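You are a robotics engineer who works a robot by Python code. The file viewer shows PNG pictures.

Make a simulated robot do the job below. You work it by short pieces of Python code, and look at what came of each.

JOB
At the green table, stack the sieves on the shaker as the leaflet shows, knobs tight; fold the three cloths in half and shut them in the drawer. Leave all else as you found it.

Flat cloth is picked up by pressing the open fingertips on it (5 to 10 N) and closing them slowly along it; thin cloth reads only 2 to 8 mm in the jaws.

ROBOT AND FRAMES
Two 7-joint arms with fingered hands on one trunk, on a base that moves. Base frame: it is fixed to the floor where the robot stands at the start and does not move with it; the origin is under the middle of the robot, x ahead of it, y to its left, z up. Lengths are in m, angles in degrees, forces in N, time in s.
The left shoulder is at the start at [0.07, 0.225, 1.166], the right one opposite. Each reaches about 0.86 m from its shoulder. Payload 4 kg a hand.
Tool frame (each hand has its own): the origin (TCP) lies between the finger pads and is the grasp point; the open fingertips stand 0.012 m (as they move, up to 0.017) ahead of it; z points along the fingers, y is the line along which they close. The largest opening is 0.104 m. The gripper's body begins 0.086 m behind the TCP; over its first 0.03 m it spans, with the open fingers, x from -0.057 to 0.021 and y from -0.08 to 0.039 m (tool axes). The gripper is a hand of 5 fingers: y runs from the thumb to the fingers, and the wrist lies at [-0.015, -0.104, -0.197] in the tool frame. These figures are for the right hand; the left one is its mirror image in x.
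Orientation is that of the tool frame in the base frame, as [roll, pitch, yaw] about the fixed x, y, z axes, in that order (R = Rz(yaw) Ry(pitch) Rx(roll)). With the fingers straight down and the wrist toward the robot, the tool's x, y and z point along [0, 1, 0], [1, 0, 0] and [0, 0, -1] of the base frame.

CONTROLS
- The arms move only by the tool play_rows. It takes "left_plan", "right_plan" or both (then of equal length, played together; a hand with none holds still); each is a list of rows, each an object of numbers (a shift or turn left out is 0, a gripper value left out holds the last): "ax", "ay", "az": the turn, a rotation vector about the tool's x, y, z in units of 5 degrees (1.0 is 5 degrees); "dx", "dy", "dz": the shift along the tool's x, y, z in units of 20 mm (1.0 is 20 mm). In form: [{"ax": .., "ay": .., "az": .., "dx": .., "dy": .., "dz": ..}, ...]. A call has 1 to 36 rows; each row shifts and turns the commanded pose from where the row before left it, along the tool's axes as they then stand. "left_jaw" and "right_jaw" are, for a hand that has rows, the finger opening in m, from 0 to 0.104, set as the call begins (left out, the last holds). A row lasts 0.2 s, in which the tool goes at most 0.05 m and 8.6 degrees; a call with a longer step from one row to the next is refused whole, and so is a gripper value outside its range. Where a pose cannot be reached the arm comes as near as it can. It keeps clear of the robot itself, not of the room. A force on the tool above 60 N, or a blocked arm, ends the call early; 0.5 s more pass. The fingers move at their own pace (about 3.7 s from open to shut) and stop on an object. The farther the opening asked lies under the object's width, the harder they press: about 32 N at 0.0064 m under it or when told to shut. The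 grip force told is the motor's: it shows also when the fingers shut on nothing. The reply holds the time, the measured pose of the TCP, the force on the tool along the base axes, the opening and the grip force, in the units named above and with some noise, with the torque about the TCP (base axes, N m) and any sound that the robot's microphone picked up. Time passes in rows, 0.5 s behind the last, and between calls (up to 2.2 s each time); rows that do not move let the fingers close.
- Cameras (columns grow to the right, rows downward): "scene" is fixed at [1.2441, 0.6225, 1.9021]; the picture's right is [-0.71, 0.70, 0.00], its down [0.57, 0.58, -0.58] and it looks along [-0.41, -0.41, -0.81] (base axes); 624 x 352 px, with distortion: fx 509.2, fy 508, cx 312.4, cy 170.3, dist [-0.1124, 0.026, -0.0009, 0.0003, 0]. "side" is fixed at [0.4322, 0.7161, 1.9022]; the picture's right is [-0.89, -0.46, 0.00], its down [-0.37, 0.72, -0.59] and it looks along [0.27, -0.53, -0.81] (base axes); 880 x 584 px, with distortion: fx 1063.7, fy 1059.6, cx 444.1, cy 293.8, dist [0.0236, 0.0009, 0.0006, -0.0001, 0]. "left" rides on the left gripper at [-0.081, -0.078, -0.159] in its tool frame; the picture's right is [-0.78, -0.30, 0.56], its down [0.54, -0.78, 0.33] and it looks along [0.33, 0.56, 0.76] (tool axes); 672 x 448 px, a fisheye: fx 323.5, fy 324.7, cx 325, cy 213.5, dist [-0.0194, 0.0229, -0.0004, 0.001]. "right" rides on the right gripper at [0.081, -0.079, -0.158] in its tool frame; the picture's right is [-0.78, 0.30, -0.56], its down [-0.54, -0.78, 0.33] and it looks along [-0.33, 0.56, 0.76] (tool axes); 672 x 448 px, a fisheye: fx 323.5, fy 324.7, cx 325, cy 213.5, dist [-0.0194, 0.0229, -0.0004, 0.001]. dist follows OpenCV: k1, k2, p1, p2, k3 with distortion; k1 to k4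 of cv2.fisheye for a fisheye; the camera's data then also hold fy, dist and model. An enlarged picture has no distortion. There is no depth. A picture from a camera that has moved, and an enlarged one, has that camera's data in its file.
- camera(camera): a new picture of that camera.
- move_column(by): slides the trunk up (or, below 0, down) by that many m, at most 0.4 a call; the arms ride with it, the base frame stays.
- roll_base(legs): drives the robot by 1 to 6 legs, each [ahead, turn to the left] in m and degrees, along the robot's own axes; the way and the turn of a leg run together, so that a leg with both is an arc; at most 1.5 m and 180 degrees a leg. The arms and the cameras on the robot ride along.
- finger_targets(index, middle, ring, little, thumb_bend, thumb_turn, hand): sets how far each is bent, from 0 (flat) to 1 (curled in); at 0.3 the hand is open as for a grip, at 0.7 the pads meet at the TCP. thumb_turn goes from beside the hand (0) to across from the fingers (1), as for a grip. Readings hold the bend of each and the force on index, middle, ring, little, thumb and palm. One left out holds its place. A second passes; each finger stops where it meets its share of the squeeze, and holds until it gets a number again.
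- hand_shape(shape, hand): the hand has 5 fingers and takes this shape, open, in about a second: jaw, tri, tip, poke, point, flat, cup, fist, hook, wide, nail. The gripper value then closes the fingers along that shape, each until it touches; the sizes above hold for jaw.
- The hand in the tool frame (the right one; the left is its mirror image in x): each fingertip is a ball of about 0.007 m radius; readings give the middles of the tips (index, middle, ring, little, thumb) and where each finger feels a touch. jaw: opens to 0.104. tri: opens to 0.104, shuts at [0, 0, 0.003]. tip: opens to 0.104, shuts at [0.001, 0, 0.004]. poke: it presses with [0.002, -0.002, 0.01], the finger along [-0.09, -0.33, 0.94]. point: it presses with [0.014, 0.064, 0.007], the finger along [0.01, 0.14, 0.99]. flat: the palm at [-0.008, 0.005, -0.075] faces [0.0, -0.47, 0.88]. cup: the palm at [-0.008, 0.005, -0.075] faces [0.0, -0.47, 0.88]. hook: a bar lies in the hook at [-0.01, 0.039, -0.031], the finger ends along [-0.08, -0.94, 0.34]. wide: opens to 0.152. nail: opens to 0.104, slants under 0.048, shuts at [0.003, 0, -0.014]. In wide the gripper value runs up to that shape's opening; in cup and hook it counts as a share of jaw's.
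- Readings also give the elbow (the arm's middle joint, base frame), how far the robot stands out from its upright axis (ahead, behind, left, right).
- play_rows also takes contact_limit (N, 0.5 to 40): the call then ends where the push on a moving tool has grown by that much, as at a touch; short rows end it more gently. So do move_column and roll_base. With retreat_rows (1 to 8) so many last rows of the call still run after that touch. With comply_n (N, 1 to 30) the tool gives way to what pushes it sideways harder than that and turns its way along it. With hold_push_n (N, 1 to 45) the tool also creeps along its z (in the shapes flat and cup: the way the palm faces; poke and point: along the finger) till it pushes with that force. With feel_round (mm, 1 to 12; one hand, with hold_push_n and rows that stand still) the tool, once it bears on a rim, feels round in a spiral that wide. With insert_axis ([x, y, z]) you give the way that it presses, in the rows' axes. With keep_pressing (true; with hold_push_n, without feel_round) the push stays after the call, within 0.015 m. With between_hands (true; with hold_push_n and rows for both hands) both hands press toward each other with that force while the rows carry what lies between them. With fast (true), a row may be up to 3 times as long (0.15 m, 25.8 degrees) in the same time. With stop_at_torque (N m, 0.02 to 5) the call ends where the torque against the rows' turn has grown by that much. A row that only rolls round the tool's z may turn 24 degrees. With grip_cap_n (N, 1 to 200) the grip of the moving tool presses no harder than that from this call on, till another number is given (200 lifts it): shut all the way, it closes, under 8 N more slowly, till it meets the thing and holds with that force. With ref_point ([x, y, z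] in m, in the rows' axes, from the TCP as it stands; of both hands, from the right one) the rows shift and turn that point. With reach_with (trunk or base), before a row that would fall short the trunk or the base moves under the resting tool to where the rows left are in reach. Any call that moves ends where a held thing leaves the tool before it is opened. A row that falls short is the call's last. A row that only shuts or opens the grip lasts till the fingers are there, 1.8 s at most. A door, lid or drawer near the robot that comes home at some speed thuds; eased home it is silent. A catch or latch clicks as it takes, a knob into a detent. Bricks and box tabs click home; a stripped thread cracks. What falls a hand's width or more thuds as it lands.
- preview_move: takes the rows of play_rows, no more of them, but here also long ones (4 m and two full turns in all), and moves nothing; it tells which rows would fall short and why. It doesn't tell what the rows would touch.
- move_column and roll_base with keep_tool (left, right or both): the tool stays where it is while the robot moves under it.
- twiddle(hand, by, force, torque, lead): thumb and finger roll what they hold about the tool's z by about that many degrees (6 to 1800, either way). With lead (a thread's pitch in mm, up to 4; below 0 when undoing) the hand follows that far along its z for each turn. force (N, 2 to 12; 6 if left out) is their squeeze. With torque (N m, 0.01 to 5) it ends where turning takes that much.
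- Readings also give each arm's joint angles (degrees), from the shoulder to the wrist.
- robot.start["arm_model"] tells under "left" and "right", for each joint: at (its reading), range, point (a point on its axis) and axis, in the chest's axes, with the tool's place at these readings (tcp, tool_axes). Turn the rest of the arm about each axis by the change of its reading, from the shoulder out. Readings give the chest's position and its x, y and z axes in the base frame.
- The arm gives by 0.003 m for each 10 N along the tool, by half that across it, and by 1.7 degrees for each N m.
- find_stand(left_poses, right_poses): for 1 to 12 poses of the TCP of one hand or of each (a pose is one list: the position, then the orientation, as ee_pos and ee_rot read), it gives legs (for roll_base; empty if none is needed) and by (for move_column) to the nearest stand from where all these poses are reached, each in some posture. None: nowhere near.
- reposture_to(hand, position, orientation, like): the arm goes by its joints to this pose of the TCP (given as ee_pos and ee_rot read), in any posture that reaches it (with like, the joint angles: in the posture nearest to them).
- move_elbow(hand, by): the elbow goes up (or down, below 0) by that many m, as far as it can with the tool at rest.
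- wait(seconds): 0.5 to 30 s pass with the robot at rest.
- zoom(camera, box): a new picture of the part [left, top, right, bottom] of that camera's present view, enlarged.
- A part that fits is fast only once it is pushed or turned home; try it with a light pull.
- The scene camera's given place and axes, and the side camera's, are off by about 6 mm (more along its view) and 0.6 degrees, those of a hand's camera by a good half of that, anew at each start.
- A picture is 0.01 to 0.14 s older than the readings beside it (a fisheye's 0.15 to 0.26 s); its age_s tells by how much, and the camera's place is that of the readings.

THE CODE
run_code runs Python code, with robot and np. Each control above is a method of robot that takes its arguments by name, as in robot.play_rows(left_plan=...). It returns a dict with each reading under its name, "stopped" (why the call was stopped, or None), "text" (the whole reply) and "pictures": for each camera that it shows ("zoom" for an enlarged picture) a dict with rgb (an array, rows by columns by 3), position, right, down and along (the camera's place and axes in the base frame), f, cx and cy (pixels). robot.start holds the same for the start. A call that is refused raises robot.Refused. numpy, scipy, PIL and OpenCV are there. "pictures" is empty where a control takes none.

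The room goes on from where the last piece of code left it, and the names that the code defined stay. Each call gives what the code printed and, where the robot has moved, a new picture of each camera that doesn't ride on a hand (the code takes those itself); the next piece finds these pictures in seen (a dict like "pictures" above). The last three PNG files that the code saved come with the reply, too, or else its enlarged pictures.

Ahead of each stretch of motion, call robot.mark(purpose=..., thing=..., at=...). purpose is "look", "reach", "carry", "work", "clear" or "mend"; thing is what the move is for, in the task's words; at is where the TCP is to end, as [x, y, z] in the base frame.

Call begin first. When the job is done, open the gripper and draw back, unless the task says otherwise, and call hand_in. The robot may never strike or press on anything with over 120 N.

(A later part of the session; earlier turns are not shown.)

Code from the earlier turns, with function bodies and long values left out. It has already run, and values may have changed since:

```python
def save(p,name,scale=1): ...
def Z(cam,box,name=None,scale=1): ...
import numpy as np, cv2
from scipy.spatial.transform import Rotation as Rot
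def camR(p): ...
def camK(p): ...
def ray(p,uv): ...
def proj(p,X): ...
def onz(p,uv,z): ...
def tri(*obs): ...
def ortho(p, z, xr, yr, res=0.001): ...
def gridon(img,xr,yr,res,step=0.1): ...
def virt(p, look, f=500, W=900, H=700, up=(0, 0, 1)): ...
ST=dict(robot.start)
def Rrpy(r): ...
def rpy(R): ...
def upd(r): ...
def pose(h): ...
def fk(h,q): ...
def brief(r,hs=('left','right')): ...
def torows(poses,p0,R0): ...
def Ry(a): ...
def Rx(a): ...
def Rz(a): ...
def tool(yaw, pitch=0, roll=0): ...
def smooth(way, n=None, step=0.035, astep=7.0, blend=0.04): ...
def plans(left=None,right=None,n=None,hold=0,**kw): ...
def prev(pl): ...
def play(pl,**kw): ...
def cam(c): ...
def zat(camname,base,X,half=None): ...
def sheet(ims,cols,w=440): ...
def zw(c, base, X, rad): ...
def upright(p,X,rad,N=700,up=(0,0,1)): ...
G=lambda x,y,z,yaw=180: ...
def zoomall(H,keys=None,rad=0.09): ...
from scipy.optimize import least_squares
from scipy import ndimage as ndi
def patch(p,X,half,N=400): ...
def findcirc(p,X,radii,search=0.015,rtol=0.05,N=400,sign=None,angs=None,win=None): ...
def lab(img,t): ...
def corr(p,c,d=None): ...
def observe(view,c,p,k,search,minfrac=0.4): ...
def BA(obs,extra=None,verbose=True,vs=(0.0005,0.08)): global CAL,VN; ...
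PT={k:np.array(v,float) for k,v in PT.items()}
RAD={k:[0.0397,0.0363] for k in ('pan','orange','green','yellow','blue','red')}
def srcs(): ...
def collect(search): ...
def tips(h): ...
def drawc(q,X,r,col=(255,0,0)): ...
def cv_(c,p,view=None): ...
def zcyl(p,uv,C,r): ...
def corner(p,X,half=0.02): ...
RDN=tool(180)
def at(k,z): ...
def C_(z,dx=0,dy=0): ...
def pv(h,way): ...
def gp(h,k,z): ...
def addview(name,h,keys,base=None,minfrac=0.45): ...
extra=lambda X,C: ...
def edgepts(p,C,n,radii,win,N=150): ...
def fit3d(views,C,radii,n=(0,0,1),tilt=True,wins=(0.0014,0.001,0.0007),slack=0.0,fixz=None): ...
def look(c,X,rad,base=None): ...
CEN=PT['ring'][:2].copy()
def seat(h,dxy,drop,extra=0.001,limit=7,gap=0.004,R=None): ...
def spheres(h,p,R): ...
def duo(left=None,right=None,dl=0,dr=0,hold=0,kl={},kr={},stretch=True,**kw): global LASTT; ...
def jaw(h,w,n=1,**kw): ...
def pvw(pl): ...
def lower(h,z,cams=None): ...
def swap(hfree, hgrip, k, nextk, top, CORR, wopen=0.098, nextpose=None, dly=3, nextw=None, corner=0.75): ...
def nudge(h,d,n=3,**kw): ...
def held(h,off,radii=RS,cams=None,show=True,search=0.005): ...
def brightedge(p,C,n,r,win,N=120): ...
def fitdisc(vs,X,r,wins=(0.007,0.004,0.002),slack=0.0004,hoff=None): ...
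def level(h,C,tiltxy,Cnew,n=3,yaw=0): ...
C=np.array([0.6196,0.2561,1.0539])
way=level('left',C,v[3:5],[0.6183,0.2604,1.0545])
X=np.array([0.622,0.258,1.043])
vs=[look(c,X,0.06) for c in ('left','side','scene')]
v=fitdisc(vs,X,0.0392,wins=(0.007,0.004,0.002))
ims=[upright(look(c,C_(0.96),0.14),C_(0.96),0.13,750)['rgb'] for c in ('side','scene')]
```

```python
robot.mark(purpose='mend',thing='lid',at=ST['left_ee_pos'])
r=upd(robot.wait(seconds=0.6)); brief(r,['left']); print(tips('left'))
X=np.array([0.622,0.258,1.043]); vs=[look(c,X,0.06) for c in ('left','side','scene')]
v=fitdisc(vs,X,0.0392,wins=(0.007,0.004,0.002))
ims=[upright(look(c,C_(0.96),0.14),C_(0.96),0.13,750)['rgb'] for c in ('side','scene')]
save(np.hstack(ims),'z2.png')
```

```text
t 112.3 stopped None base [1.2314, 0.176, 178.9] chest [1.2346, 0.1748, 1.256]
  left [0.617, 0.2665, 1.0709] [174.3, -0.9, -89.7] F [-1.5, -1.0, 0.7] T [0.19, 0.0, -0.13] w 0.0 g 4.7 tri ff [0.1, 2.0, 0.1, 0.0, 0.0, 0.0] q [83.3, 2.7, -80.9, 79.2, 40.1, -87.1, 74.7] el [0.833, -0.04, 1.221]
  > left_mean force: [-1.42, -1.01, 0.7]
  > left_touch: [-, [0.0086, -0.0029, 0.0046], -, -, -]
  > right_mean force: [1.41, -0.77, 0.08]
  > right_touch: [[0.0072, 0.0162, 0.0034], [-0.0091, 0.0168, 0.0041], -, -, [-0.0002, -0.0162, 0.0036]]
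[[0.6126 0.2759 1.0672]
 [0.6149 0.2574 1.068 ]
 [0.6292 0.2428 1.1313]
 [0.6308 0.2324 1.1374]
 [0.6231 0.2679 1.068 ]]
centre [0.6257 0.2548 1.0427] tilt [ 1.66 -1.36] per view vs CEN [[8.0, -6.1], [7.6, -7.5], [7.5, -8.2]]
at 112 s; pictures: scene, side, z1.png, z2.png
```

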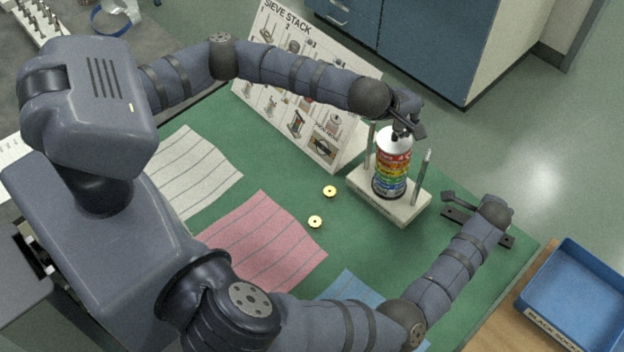

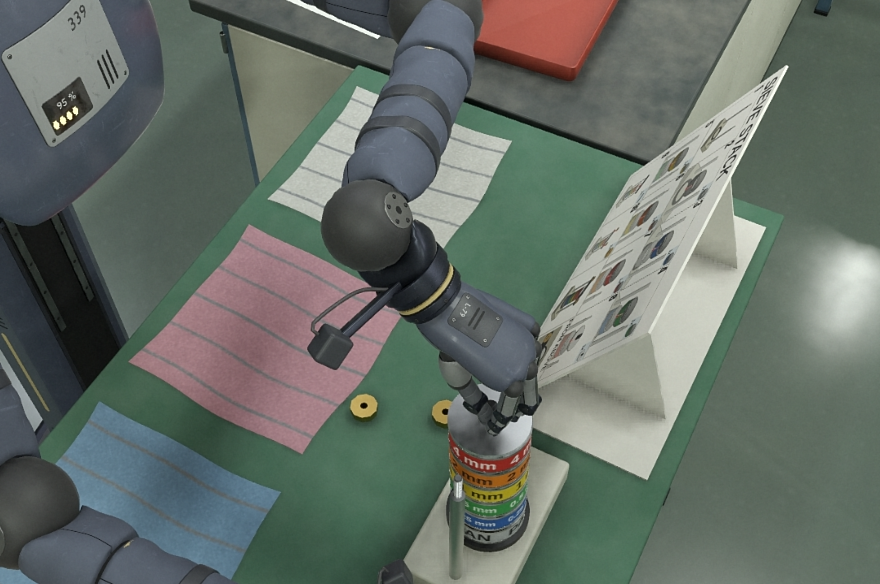

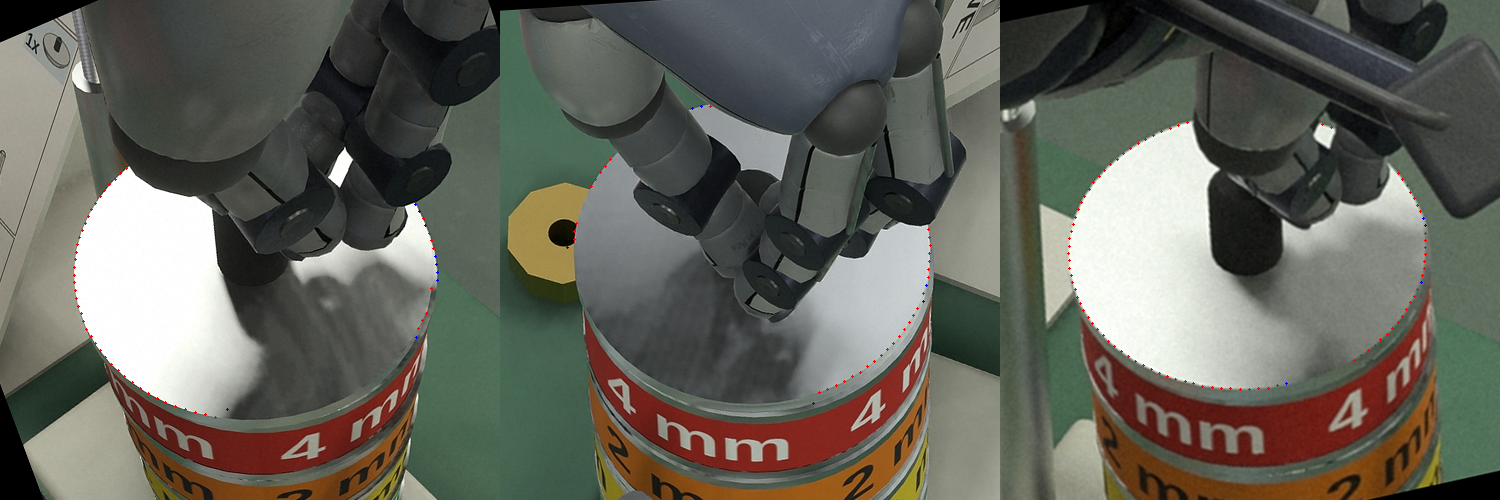

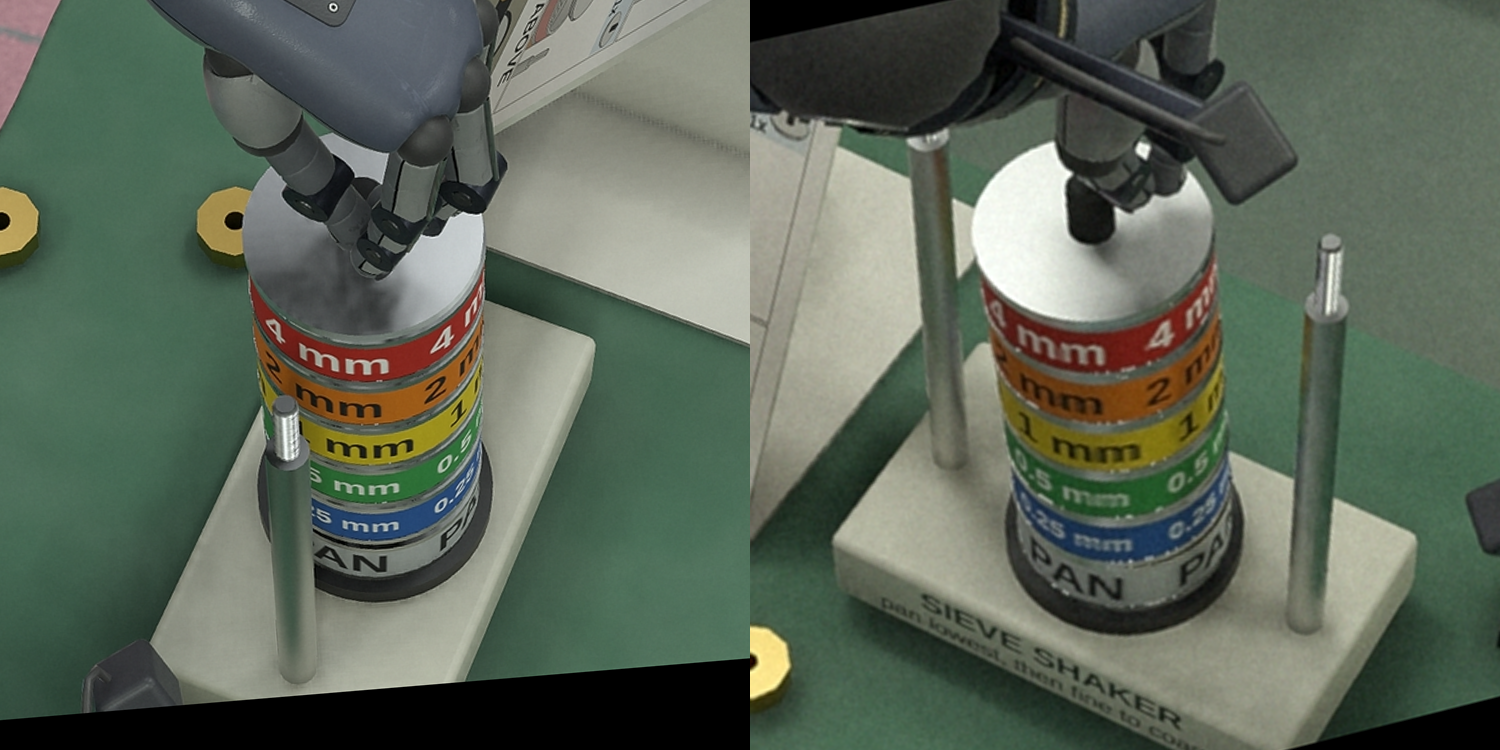

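```python
p,R=pose('left')
way=smooth([(p,R),(p+[-0.007,0.004,0.002],R),(p+[-0.008,0.005,0.016],RDN)],n=6,blend=0.003)
robot.mark(purpose='mend',thing='lid',at=way[-1][0].tolist())
r=play({'left_plan':torows(way,p,R)})
X=np.array([0.621,0.259,1.042]); vs=[look(c,X,0.06) for c in ('left','side','scene')]
v=fitdisc(vs,X,0.0392,wins=(0.007,0.004,0.002))
ims=[upright(look(c,C_(0.96),0.14),C_(0.96),0.13,750)['rgb'] for c in ('side','scene')]
save(np.hstack(ims),'z2.png')
```

```text
t 114.0 stopped None base [1.2314, 0.176, 178.9] chest [1.2346, 0.1746, 1.256]
  left [0.6093, 0.2711, 1.0867] [179.9, -0.1, -90.1] F [1.4, -2.1, -0.2] T [0.16, 0.28, -0.22] w 0.0 g 2.7 tri ff [0.0, 0.0, 0.0, 0.0, 0.0, 0.0] q [84.9, 0.3, -77.2, 71.8, 46.1, -87.2, 68.5] el [0.833, -0.026, 1.231]
  > right_touch: [[0.0077, 0.0165, 0.0039], [-0.0095, 0.016, 0.004], -, -, [-0.0001, -0.0161, 0.0034]]
  > left joints allow a turn about the tool's z of: [100.0, -50.0]
centre [0.6216 0.2567 1.0419] tilt [ 0.21 -0.24] per view vs CEN [[4.0, -4.1], [3.5, -5.7], [3.4, -6.2]]
at 114 s; pictures: scene, side, z1.png, z2.png
```

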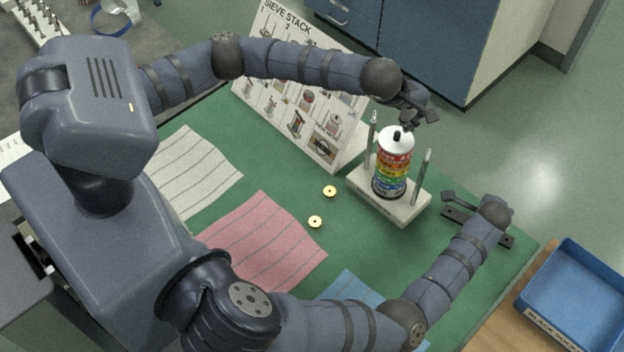

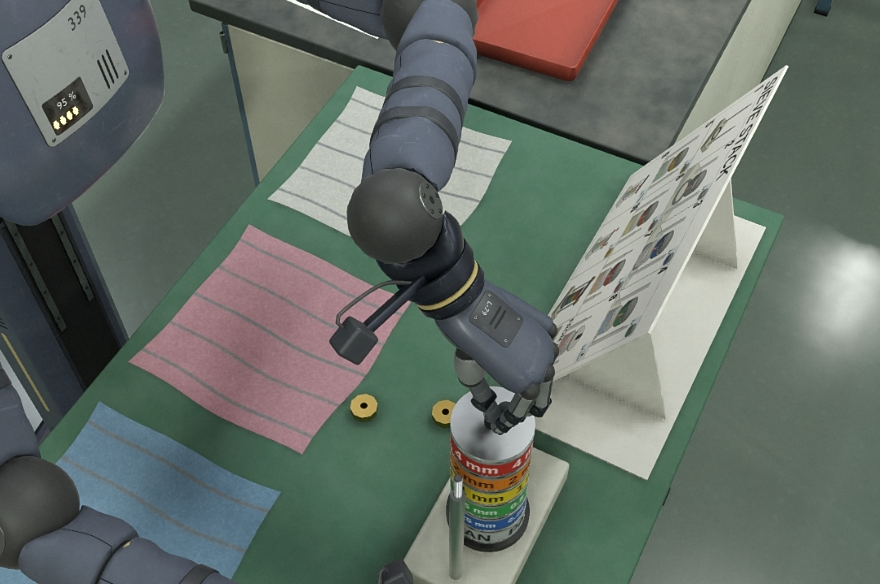

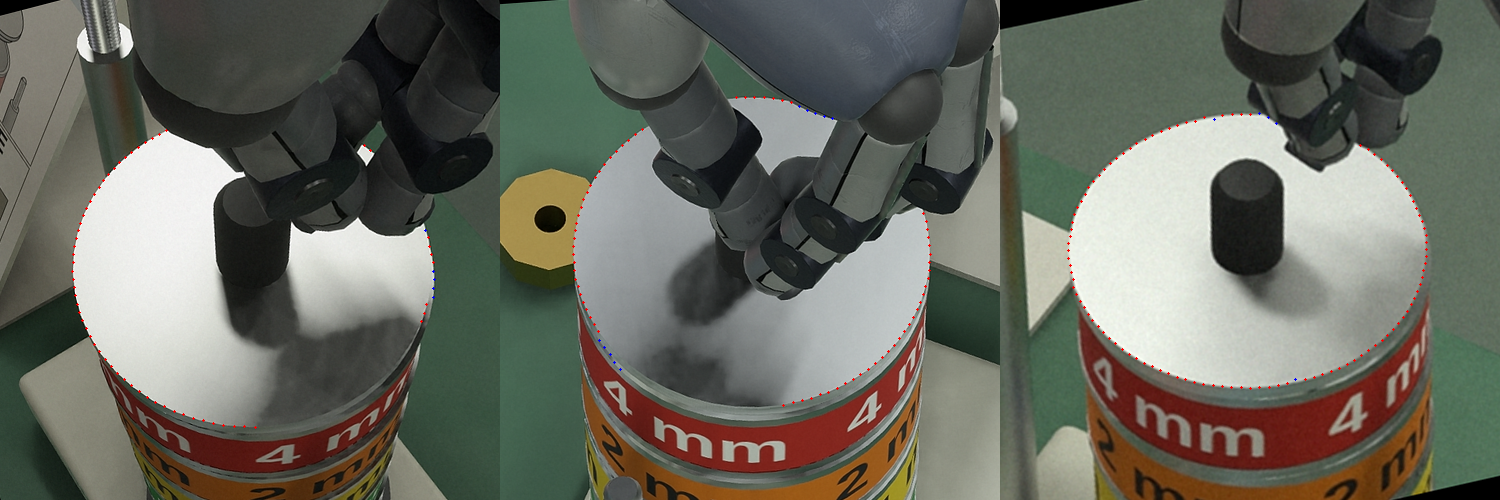

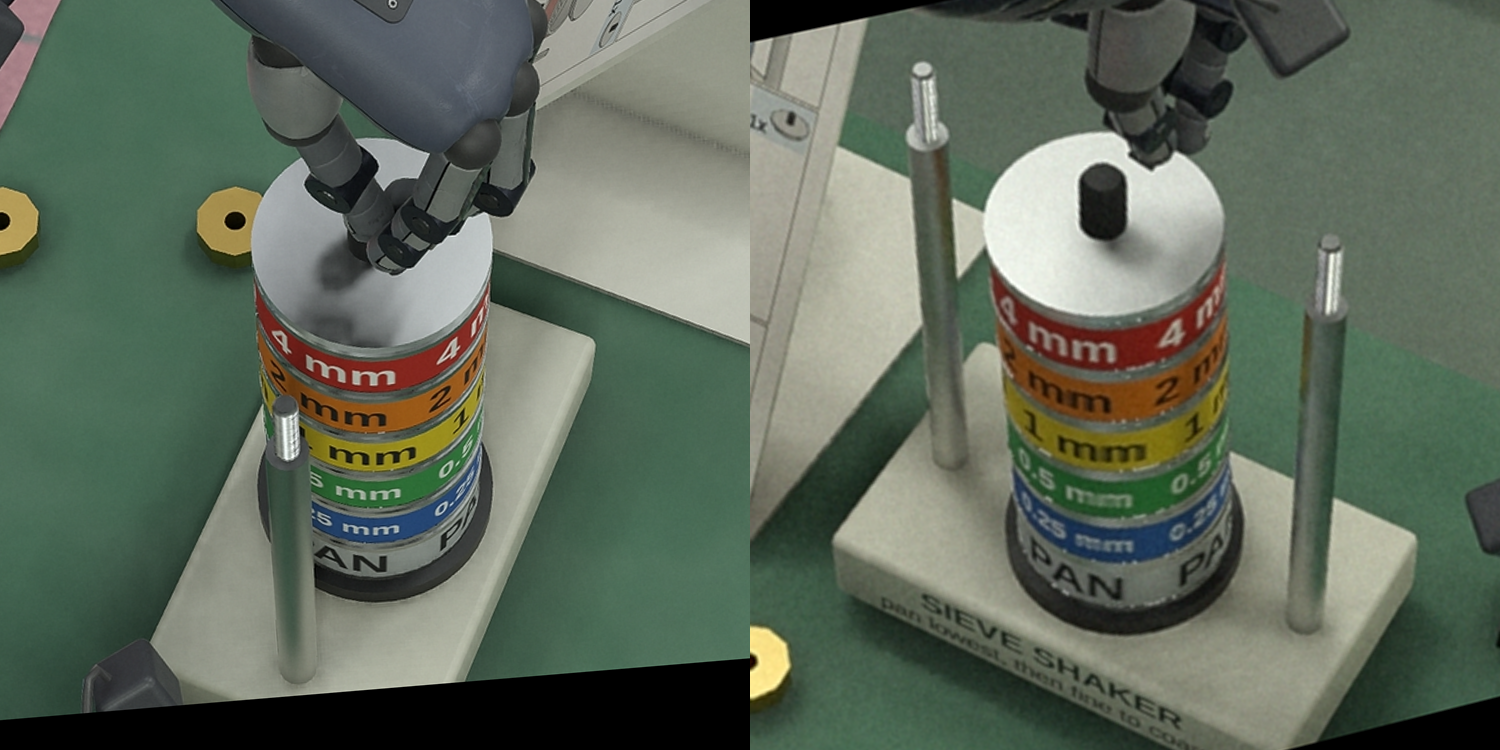

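```python
HUE={'blue':(95,125),'green':(50,80),'yellow':(20,36),'orange':(6,20),'red':(170,186)}
def levels(cams=('side','scene'),guess=None,name='z2.png'):
    # fit each coloured band's upper and lower edge circle
    out={}; vs=[look(c,C_(0.96),0.11) for c in cams]; vis=[p['rgb'].copy() for p in vs]
    for i,k in enumerate(HUE):
        zt=0.8987+0.0279*(i+1); g=np.array(guess[i]) if guess is not None else np.zeros(2); best=None
        ms=[]
        for p in vs:
            hsv=cv2.cvtColor(p['rgb'],cv2.COLOR_RGB2HSV).astype(int); H=hsv[...,0]; H=np.where(H<6,H+180,H)
            m=((H>=HUE[k][0])&(H<HUE[k][1])&(hsv[...,1]>(135 if k=='green' else 110))).astype(np.float32); ms.append(cv2.GaussianBlur(m,(0,0),1.2))
        def score(d):
            s=0
            for p,m in zip(vs,ms):
                a0=np.arctan2(*(p['position'][:2]-CEN)[::-1]); A=a0+np.radians(np.linspace(-88,88,60))
                for z,r,w in ((zt-0.0035,.0393,1),(zt-0.0015,.0393,-1),(zt-0.0245,.0393,1),(zt-0.0265,.0393,-1)):
                    uv=proj(p,np.c_[CEN[0]+d[0]+r*np.cos(A),CEN[1]+d[1]+r*np.sin(A),np.full(60,z)]); s+=w*ndi.map_coordinates(m,[uv[:,1],uv[:,0]],order=1).sum()
                for sg in (-1,1):
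                    a=a0+sg*np.radians(86); zz=np.linspace(zt-0.024,zt-0.004,30)
                    for r,w in ((.0386,1),(.0402,-1)):
                        uv=proj(p,np.c_[np.full(30,CEN[0]+d[0]+r*np.cos(a)),np.full(30,CEN[1]+d[1]+r*np.sin(a)),zz]); s+=w*ndi.map_coordinates(m,[uv[:,1],uv[:,0]],order=1).sum()
            return s
        gr=[g+np.array([a,b])*0.001 for a in np.arange(-4,4.1,1) for b in np.arange(-4,4.1,1)]; d=max(gr,key=score)
        gr=[d+np.array([a,b])*0.001 for a in np.arange(-.75,.8,.25) for b in np.arange(-.75,.8,.25)]; d=max(gr,key=score); out[k]=(d*1000).round(1).tolist()
    print(out); return out
lv=levels(guess=[[0.0005*i,-0.0009*i] for i in range(2,7)])
LT=np.array([0.001,0.0026,0])   # left hand's told place minus true place at the stack's top
Cred=C_(1.0383,*(np.array(lv['red'])/1000)); print(Cred)
```

```text
{'blue': [1.0, -1.3], 'green': [1.5, -1.7], 'yellow': [2.3, -2.8], 'orange': [2.5, -3.8], 'red': [3.0, -4.6]}
[0.6209 0.2574 1.0383]
at 114 s; pictures: 365_zoom.png, 366_zoom.png
```

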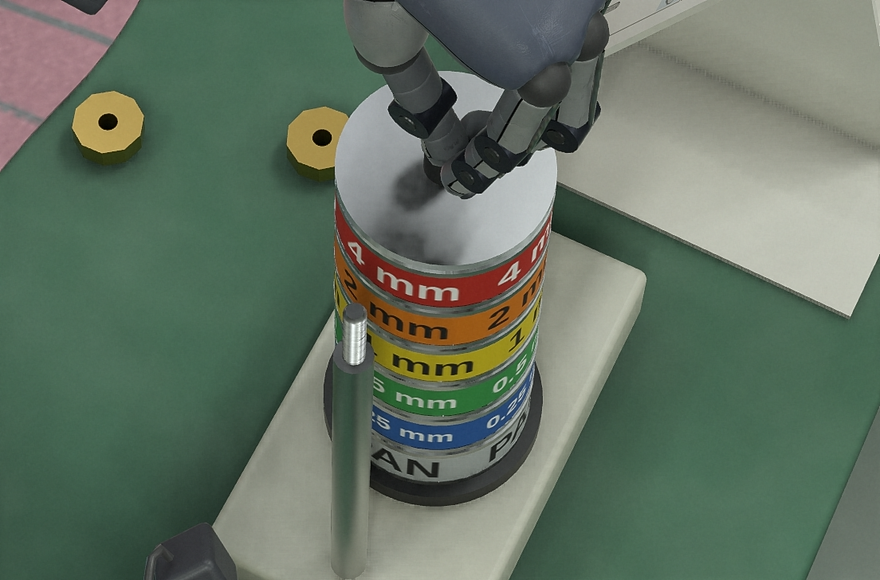

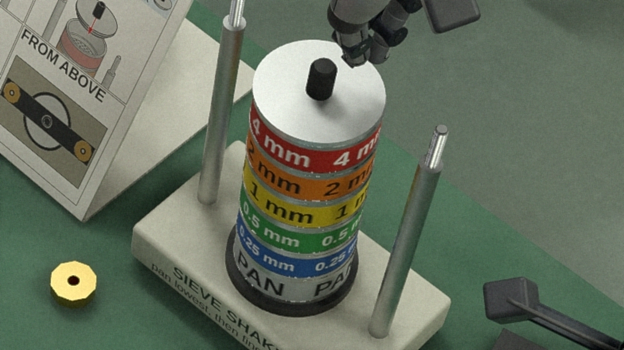

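```python
tg=np.array([Cred[0]+0.001,Cred[1]+0.0028,1.029])
robot.mark(purpose='mend',thing='sieve stack',at=tg.tolist())
p,R=pose('left')
way=smooth([(p,R),(np.r_[tg[:2],1.085],RDN)],n=3)
r=play({'left_plan':torows(way,p,R)+[dict(dx=0.0)]*5},left_jaw=0.1)
if r['left_width']<0.092: r=jaw('left',0.1)
assert r['left_width']>0.09
r=play(plans(left=[(tg,RDN)],step=0.02))
r=jaw('left',0.06,n=2,grip_cap_n=12)
X=np.array([0.621,0.257,1.042]); vs=[look(c,X,0.06) for c in ('left','side','scene')]
v=fitdisc(vs,X,0.0392,wins=(0.005,0.003,0.002))
```

```text
t 115.7 stopped None base [1.2314, 0.176, 178.9] chest [1.2346, 0.1746, 1.256]
  left [0.622, 0.2602, 1.0847] [-179.8, 0.2, -90.0] F [0.8, 1.5, 0.3] T [-0.38, 0.23, 0.19] w 0.0973 g 0.1 tri ff [0.0, 0.1, 0.0, 0.0, 0.1, 0.0] q [84.0, 3.1, -76.9, 77.1, 46.2, -89.0, 70.2] el [0.832, -0.042, 1.226]
  > left_mean force: [0.9, 1.53, 0.14]
  > right_mean force: [1.37, -0.78, 0.08]
  > right_touch: [[0.0095, 0.014, 0.0041], [-0.0088, 0.015, 0.0038], -, -, [0.0015, -0.0171, 0.0028]]
  > left joints allow a turn about the tool's z of: [110.0, -60.0]
t 117.0 stopped None base [1.2314, 0.176, 178.9] chest [1.2346, 0.1746, 1.2566]
  left [0.6211, 0.2602, 1.0294] [179.9, -0.2, -90.1] F [0.0, -1.0, 1.4] T [-0.03, -0.07, -0.08] w 0.0973 g 0.1 tri ff [0.0, 0.1, 0.1, 0.1, 0.0, 0.0] q [79.5, 3.4, -80.7, 76.8, 42.3, -84.6, 72.6] el [0.836, -0.044, 1.199]
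  > right_touch: [[0.0088, 0.0153, 0.0041], [-0.0093, 0.0153, 0.0047], -, -, [0.001, -0.0171, 0.0039]]
  > left joints allow a turn about the tool's z of: [110.0, -60.0]
t 118.5 stopped None base [1.2314, 0.176, 178.9] chest [1.2345, 0.1748, 1.2566]
  left [0.6213, 0.2603, 1.0294] [179.9, -0.2, -90.1] F [-0.6, 0.5, 1.4] T [-0.1, -0.05, -0.04] w 0.0733 g 12.6 tri ff [3.9, 5.8, 0.1, 0.0, 9.4, 0.1] q [79.4, 3.4, -80.7, 76.9, 42.2, -84.6, 72.6] el [0.836, -0.044, 1.199]
  > left_mean force: [-0.08, -0.5, 1.35]
  > left_touch: [[-0.0078, 0.0391, 0.0045], [0.0076, 0.0397, 0.0043], -, -, [0.0012, -0.0366, 0.0032]]
  > right_mean force: [1.35, -0.83, 0.07]
  > right_touch: [[0.009, 0.0142, 0.0034], [-0.01, 0.0146, 0.0041], -, -, [0.0008, -0.0163, 0.0027]]
  > left joints allow a turn about the tool's z of: [110.0, -60.0]
centre [0.6209 0.256  1.0416] tilt [-1.28 -2.06] per view vs CEN [[3.0, -5.7], [3.0, -5.9], [3.0, -6.3]]
at 118 s; pictures: scene, side, z1.png
```

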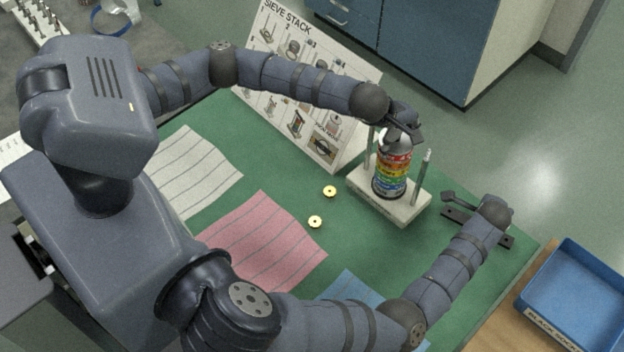

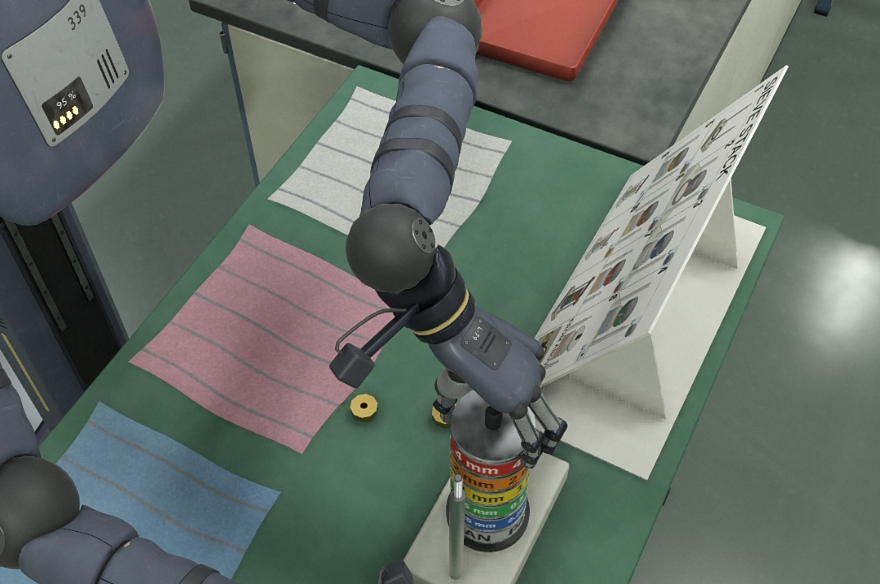

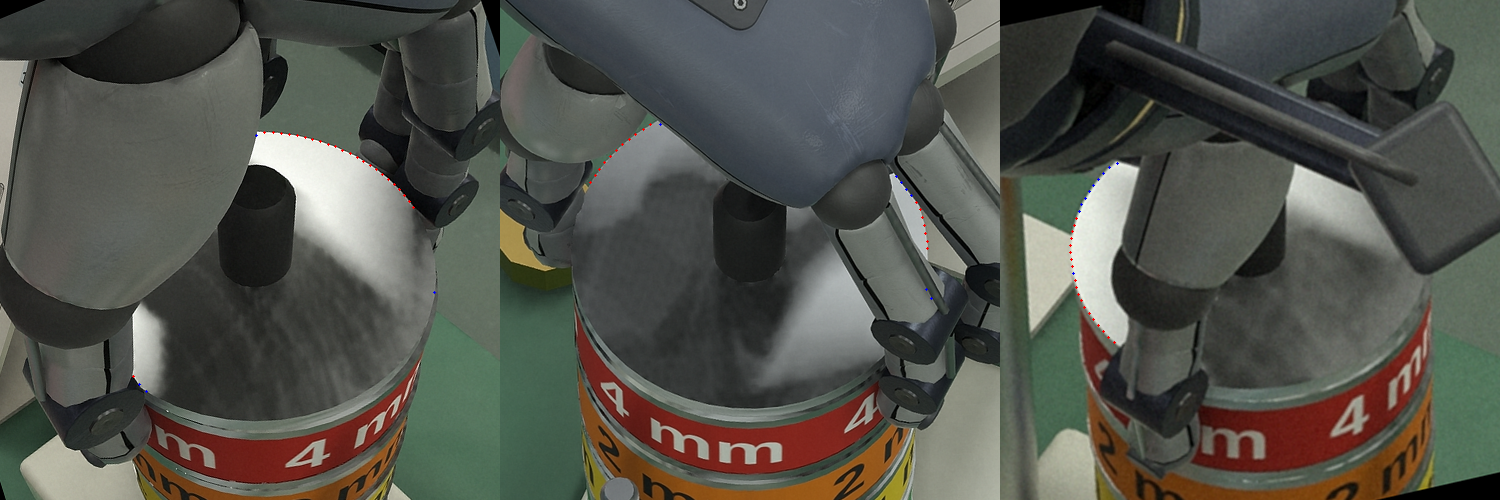

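```python
robot.mark(purpose='mend',thing='sieve stack',at=(pose('left')[0]+[-0.0036,0.0052,-0.0005]).tolist())
r=nudge('left',[-0.0036,0.0052,-0.0005],5)
lv=levels(guess=[[0.001,-0.001],[0.001,-0.001],[0.0005,0],[0,0],[0,0]])
X=np.array([0.6175,0.261,1.042]); vs=[look(c,X,0.06) for c in ('left','side','scene')]
v=fitdisc(vs,X,0.0392,wins=(0.005,0.003,0.002))
ims=[upright(look(c,C_(0.96),0.14),C_(0.96),0.13,750)['rgb'] for c in ('side','scene')]
save(np.hstack(ims),'z2.png')
```

```text
t 119.7 stopped None base [1.2314, 0.176, 178.9] chest [1.2349, 0.1744, 1.2566]
  left [0.6186, 0.2648, 1.0293] [179.9, -0.2, -90.1] F [1.7, -2.8, 2.3] T [0.03, 0.0, -0.08] w 0.0741 g 12.2 tri ff [3.3, 5.7, 0.0, 0.0, 9.6, 0.0] q [79.5, 2.3, -80.7, 75.2, 42.2, -84.2, 72.1] el [0.836, -0.038, 1.2]
  > left_touch: [[-0.0077, 0.038, 0.0036], [0.0087, 0.0391, 0.0044], -, -, [0.0016, -0.0378, 0.003]]
  > right_touch: [[0.0089, 0.0152, 0.0039], [-0.0086, 0.015, 0.0037], -, -, [0.0017, -0.0172, 0.0026]]
  > left joints allow a turn about the tool's z of: [110.0, -50.0]
{'blue': [1.0, -1.5], 'green': [1.8, -1.5], 'yellow': [2.0, -2.5], 'orange': [1.0, -2.0], 'red': [0.2, -1.0]}
centre [0.6177 0.2607 1.0415] tilt [-1.55 -1.98] per view vs CEN [[-0.2, -1.1], [-0.2, -1.3], [-0.2, -1.7]]
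at 120 s; pictures: scene, side, z1.png, z2.png
```

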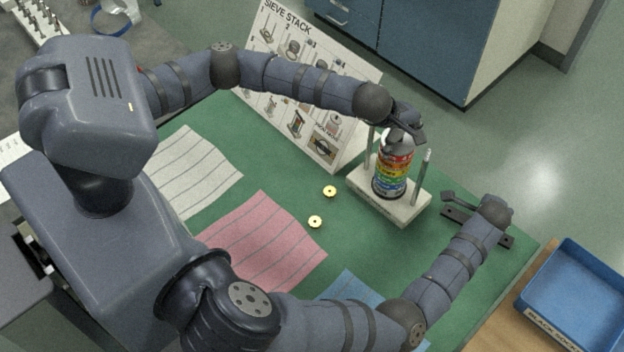

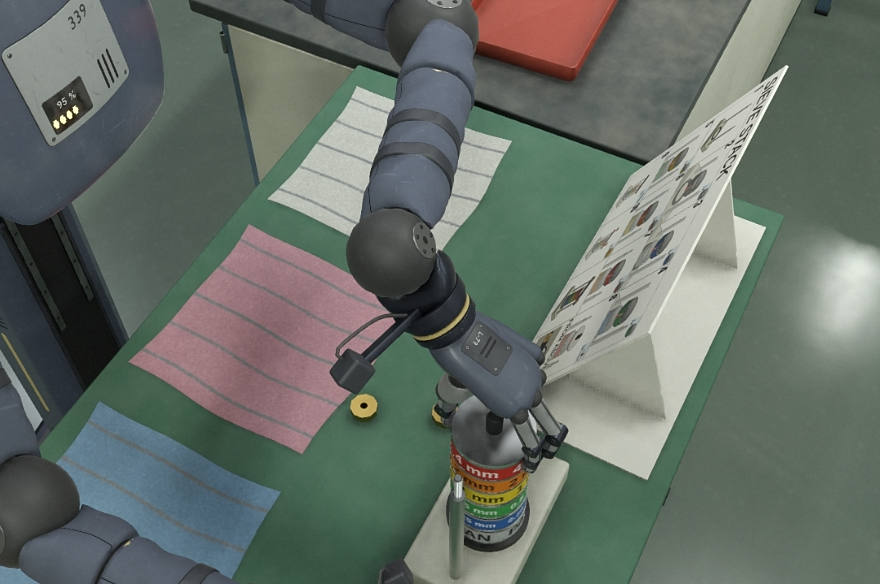

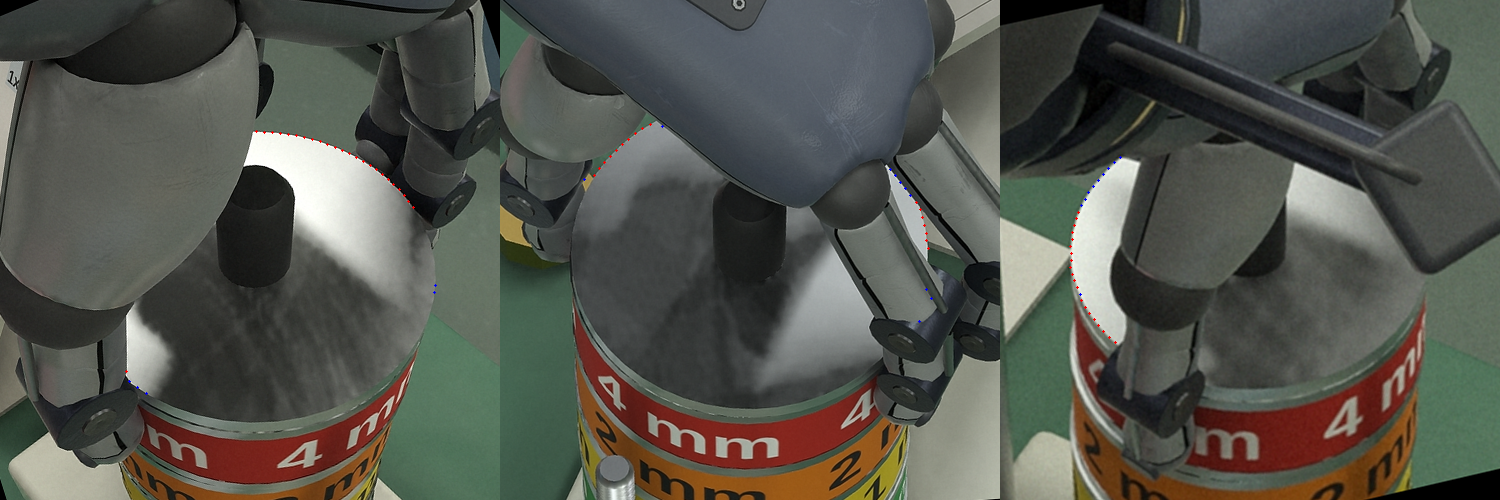

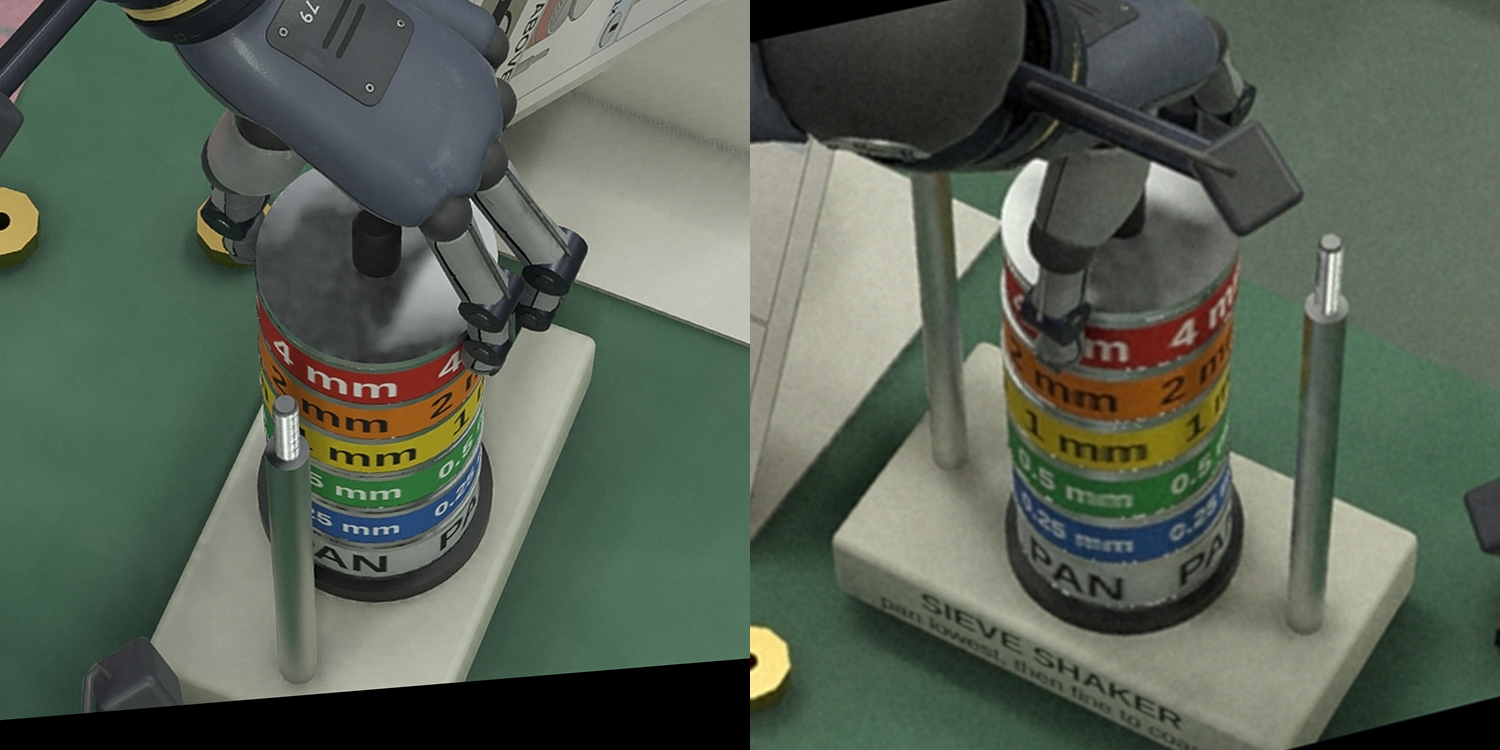

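```python
p,R=pose('left'); u=np.array([-0.0024,0.0029,0])
way=[(p+u*s,R) for s in (0.35,0.75,1.0,1.0,0.7,0.3,0.0,-0.1)]
robot.mark(purpose='mend',thing='sieve stack',at=p.tolist())
r=play({'left_plan':torows(way,p,R)})
lv=levels(guess=[[0.001,-0.001],[0.001,-0.001],[0.0005,0],[0,0],[0,0]])
X=np.array([0.6175,0.261,1.042]); vs=[look(c,X,0.06) for c in ('left','side','scene')]
v=fitdisc(vs,X,0.0392,wins=(0.005,0.003,0.002))
```

```text
t 121.4 stopped None base [1.2314, 0.176, 178.9] chest [1.2346, 0.1746, 1.2566]
  left [0.6182, 0.2657, 1.0294] [179.9, -0.1, -90.1] F [0.6, -1.6, 2.0] T [0.04, 0.08, -0.09] w 0.0742 g 11.5 tri ff [4.0, 6.1, 0.0, 0.0, 9.9, 0.1] q [79.5, 2.3, -80.5, 75.1, 42.1, -84.2, 72.1] el [0.836, -0.037, 1.199]
  > left_touch: [[-0.0074, 0.0396, 0.0038], [0.0083, 0.0388, 0.0039], -, -, [0.0008, -0.0373, 0.0025]]
  > right_touch: [[0.0094, 0.0155, 0.0042], [-0.0091, 0.016, 0.0045], -, -, [0.0006, -0.0169, 0.0031]]
  > left joints allow a turn about the tool's z of: [110.0, -50.0]
{'blue': [1.0, -1.2], 'green': [0.2, 0.0], 'yellow': [-0.5, -0.2], 'orange': [-1.0, 0.5], 'red': [-0.2, 0.5]}
centre [0.6172 0.2621 1.0413] tilt [-1.53 -1.18] per view vs CEN [[-0.9, 0.4], [-0.7, 0.2], [-0.6, -0.3]]
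at 121 s; pictures: scene, side, z1.png
```

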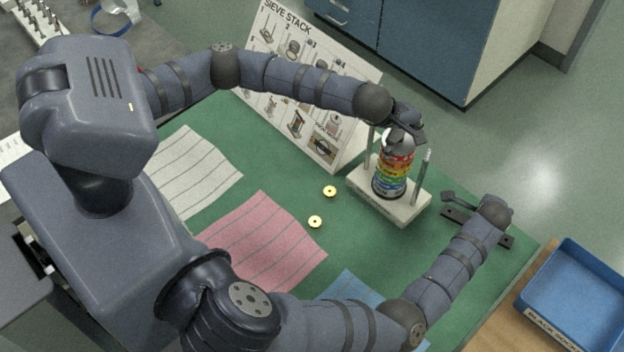

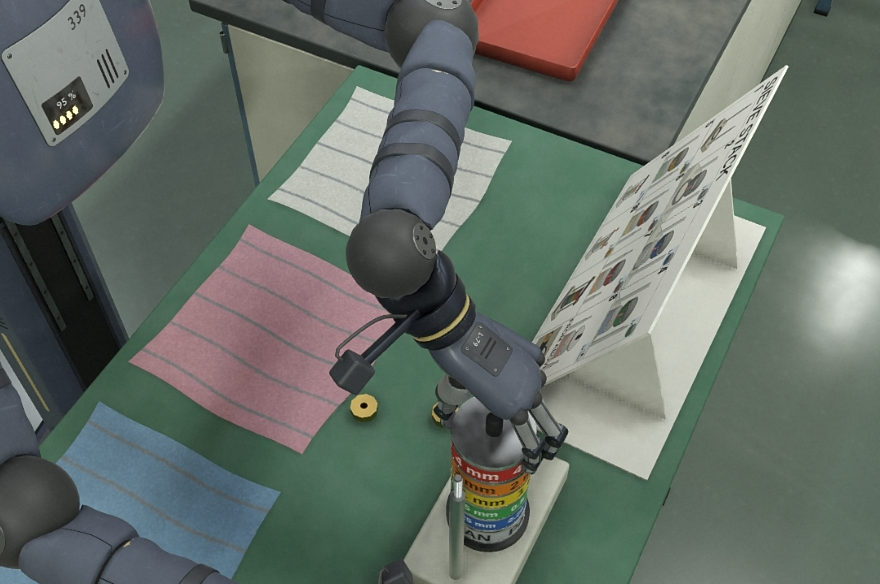

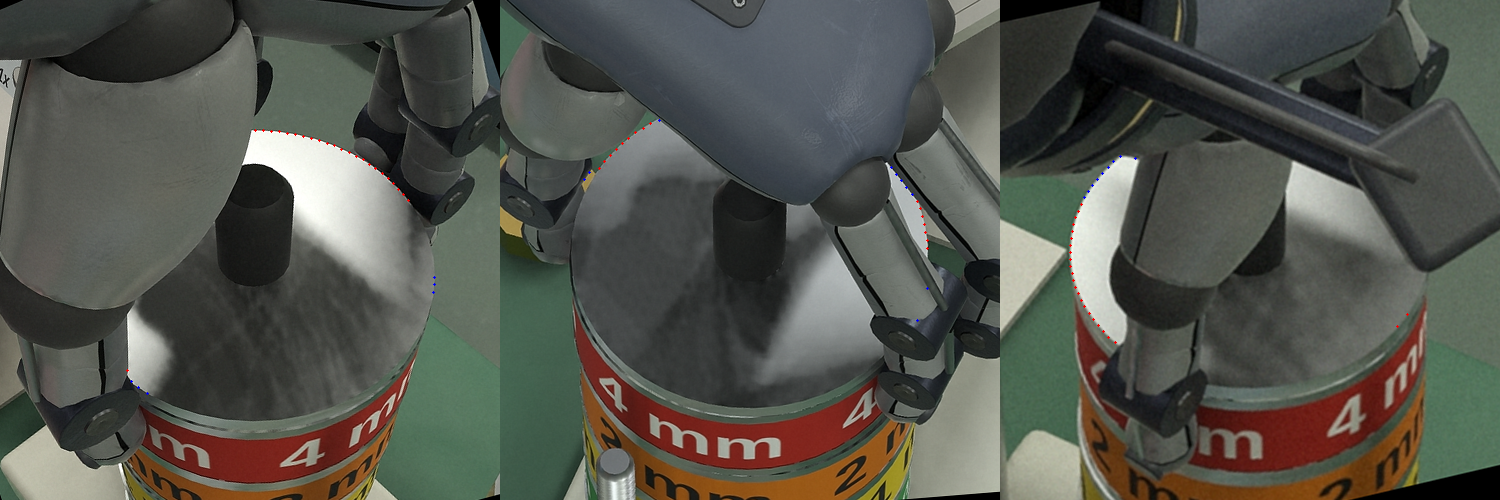

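```python
robot.mark(purpose='clear',thing='sieve stack',at=[0.618,0.265,1.10])
r=jaw('left',0.096)
b=cam('right'); hs={}
for k in ('barA','barC'):
    o=findcirc(look('right',PT[k],0.03,b),PT[k],RAD[k],search=0.005,rtol=0.1,N=200); hs[k]=o['X']; print(k,o['X'],o['frac'],o['r'])
p,R=pose('right'); inA=R.T@(hs['barA']-p); inC=R.T@(hs['barC']-p); print(inA,inC)
PM=(PT['postRT']+PT['postLT'])/2; d=PT['postRT']-PT['postLT']; 
da=RDN@(inA-inC); yawc=np.degrees(np.arctan2(d[1],d[0])-np.arctan2(da[1],da[0])); print('yaw corr',yawc)
RBAR=tool(180+yawc)
hov=np.r_[PM[:2],1.0747+0.004+0.012]-RBAR@inC; print(hov)
pF=pose('left')[0]
pl=duo(left=[([pF[0],pF[1],1.10],RDN),([0.745,pF[1]-0.02,1.10],RDN),([0.77,0.08,0.99],RDN)],
       right=[([p[0]+0.005,p[1]+0.005,0.90],R),([0.57,0.485,1.135],RBAR),([hov[0],hov[1],1.125],RBAR),(hov,RBAR)],dr=1,step=0.032,stretch=False,kl=dict(blend=0.03,step=0.04),kr=dict(blend=0.04))
if pvw(pl):
    robot.mark(purpose='carry',thing='clamp bar',at=hov.tolist())
    r=play(pl)
    ims=[upright(look(c,np.r_[PM[:2],1.08],0.12),np.r_[PM[:2],1.08],0.11,700)['rgb'] for c in ('side','scene','right','left')]
    save(sheet(ims,2,700),'z2.png')
```

```text
t 122.9 stopped None base [1.2314, 0.176, 178.9] chest [1.2346, 0.1746, 1.2566]
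  left [0.6184, 0.2648, 1.0288] [179.9, -0.2, -90.1] F [0.7, -2.0, 2.0] T [0.06, 0.12, -0.08] w 0.0965 g 0.0 tri ff [0.4, 0.0, 0.0, 0.0, 0.0, 0.0] q [79.4, 2.4, -80.6, 75.3, 42.1, -84.2, 72.1] el [0.836, -0.0379, 1.199]
  > left_mean force: [0.88, -1.91, 1.96]
  > left_touch: [[-0.0079, 0.0376, -0.0109], -, -, -, -]
  > right_mean force: [1.45, -0.96, -0.03]
  > right_touch: [[0.0092, 0.0149, 0.0042], [-0.009, 0.0157, 0.0038], -, -, [0.0012, -0.0168, 0.0024]]
  > left joints allow a turn about the tool's z of: [110.0, -50.0]
barA [0.5499 0.4072 0.8342] 0.8611111111111112 [0.0049]
barC [0.5335 0.4799 0.8343] 0.9 [0.0095]
[ 0.0749 -0.0014 -0.001 ] [ 0.0003 -0.0014 -0.0013]
yaw corr 0.20087954902625768
[0.616  0.2614 1.0894]
rows 20 least gap between hands 0.128
['every row is in reach']
t 127.4 stopped None base [1.2314, 0.176, 178.9] chest [1.2347, 0.1746, 1.2565]
  left [0.7707, 0.0814, 0.9898] [179.8, 0.1, -89.8] F [-1.6, -1.1, -0.6] T [0.01, -0.03, -0.04] w 0.0946 g 0.1 tri ff [0.1, 0.1, 0.1, 0.0, 0.1, 0.0] q [76.1, 40.3, -89.7, 128.3, 39.1, -89.2, 89.5] el [0.901, -0.244, 1.193]
  right [0.6164, 0.262, 1.0901] [-179.9, -0.1, -89.8] F [0.7, -1.7, -0.3] T [0.17, 0.02, -0.09] w 0.0243 g 20.5 tri ff [9.4, 9.5, 0.0, 0.1, 18.9, 0.1] q [58.3, 12.0, -37.9, 94.1, 23.4, -103.0, 38.4] el [0.885, 0.462, 1.099]
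  > right_touch: [[0.0086, 0.0157, 0.0033], [-0.0079, 0.0163, 0.0046], -, -, [0.0009, -0.016, 0.0029]]
  > left joints allow a turn about the tool's z of: [250.0, -80.0]
  > right joints allow a turn about the tool's z of: [110.0, -130.0]
at 127 s; pictures: scene, side, z2.png
```

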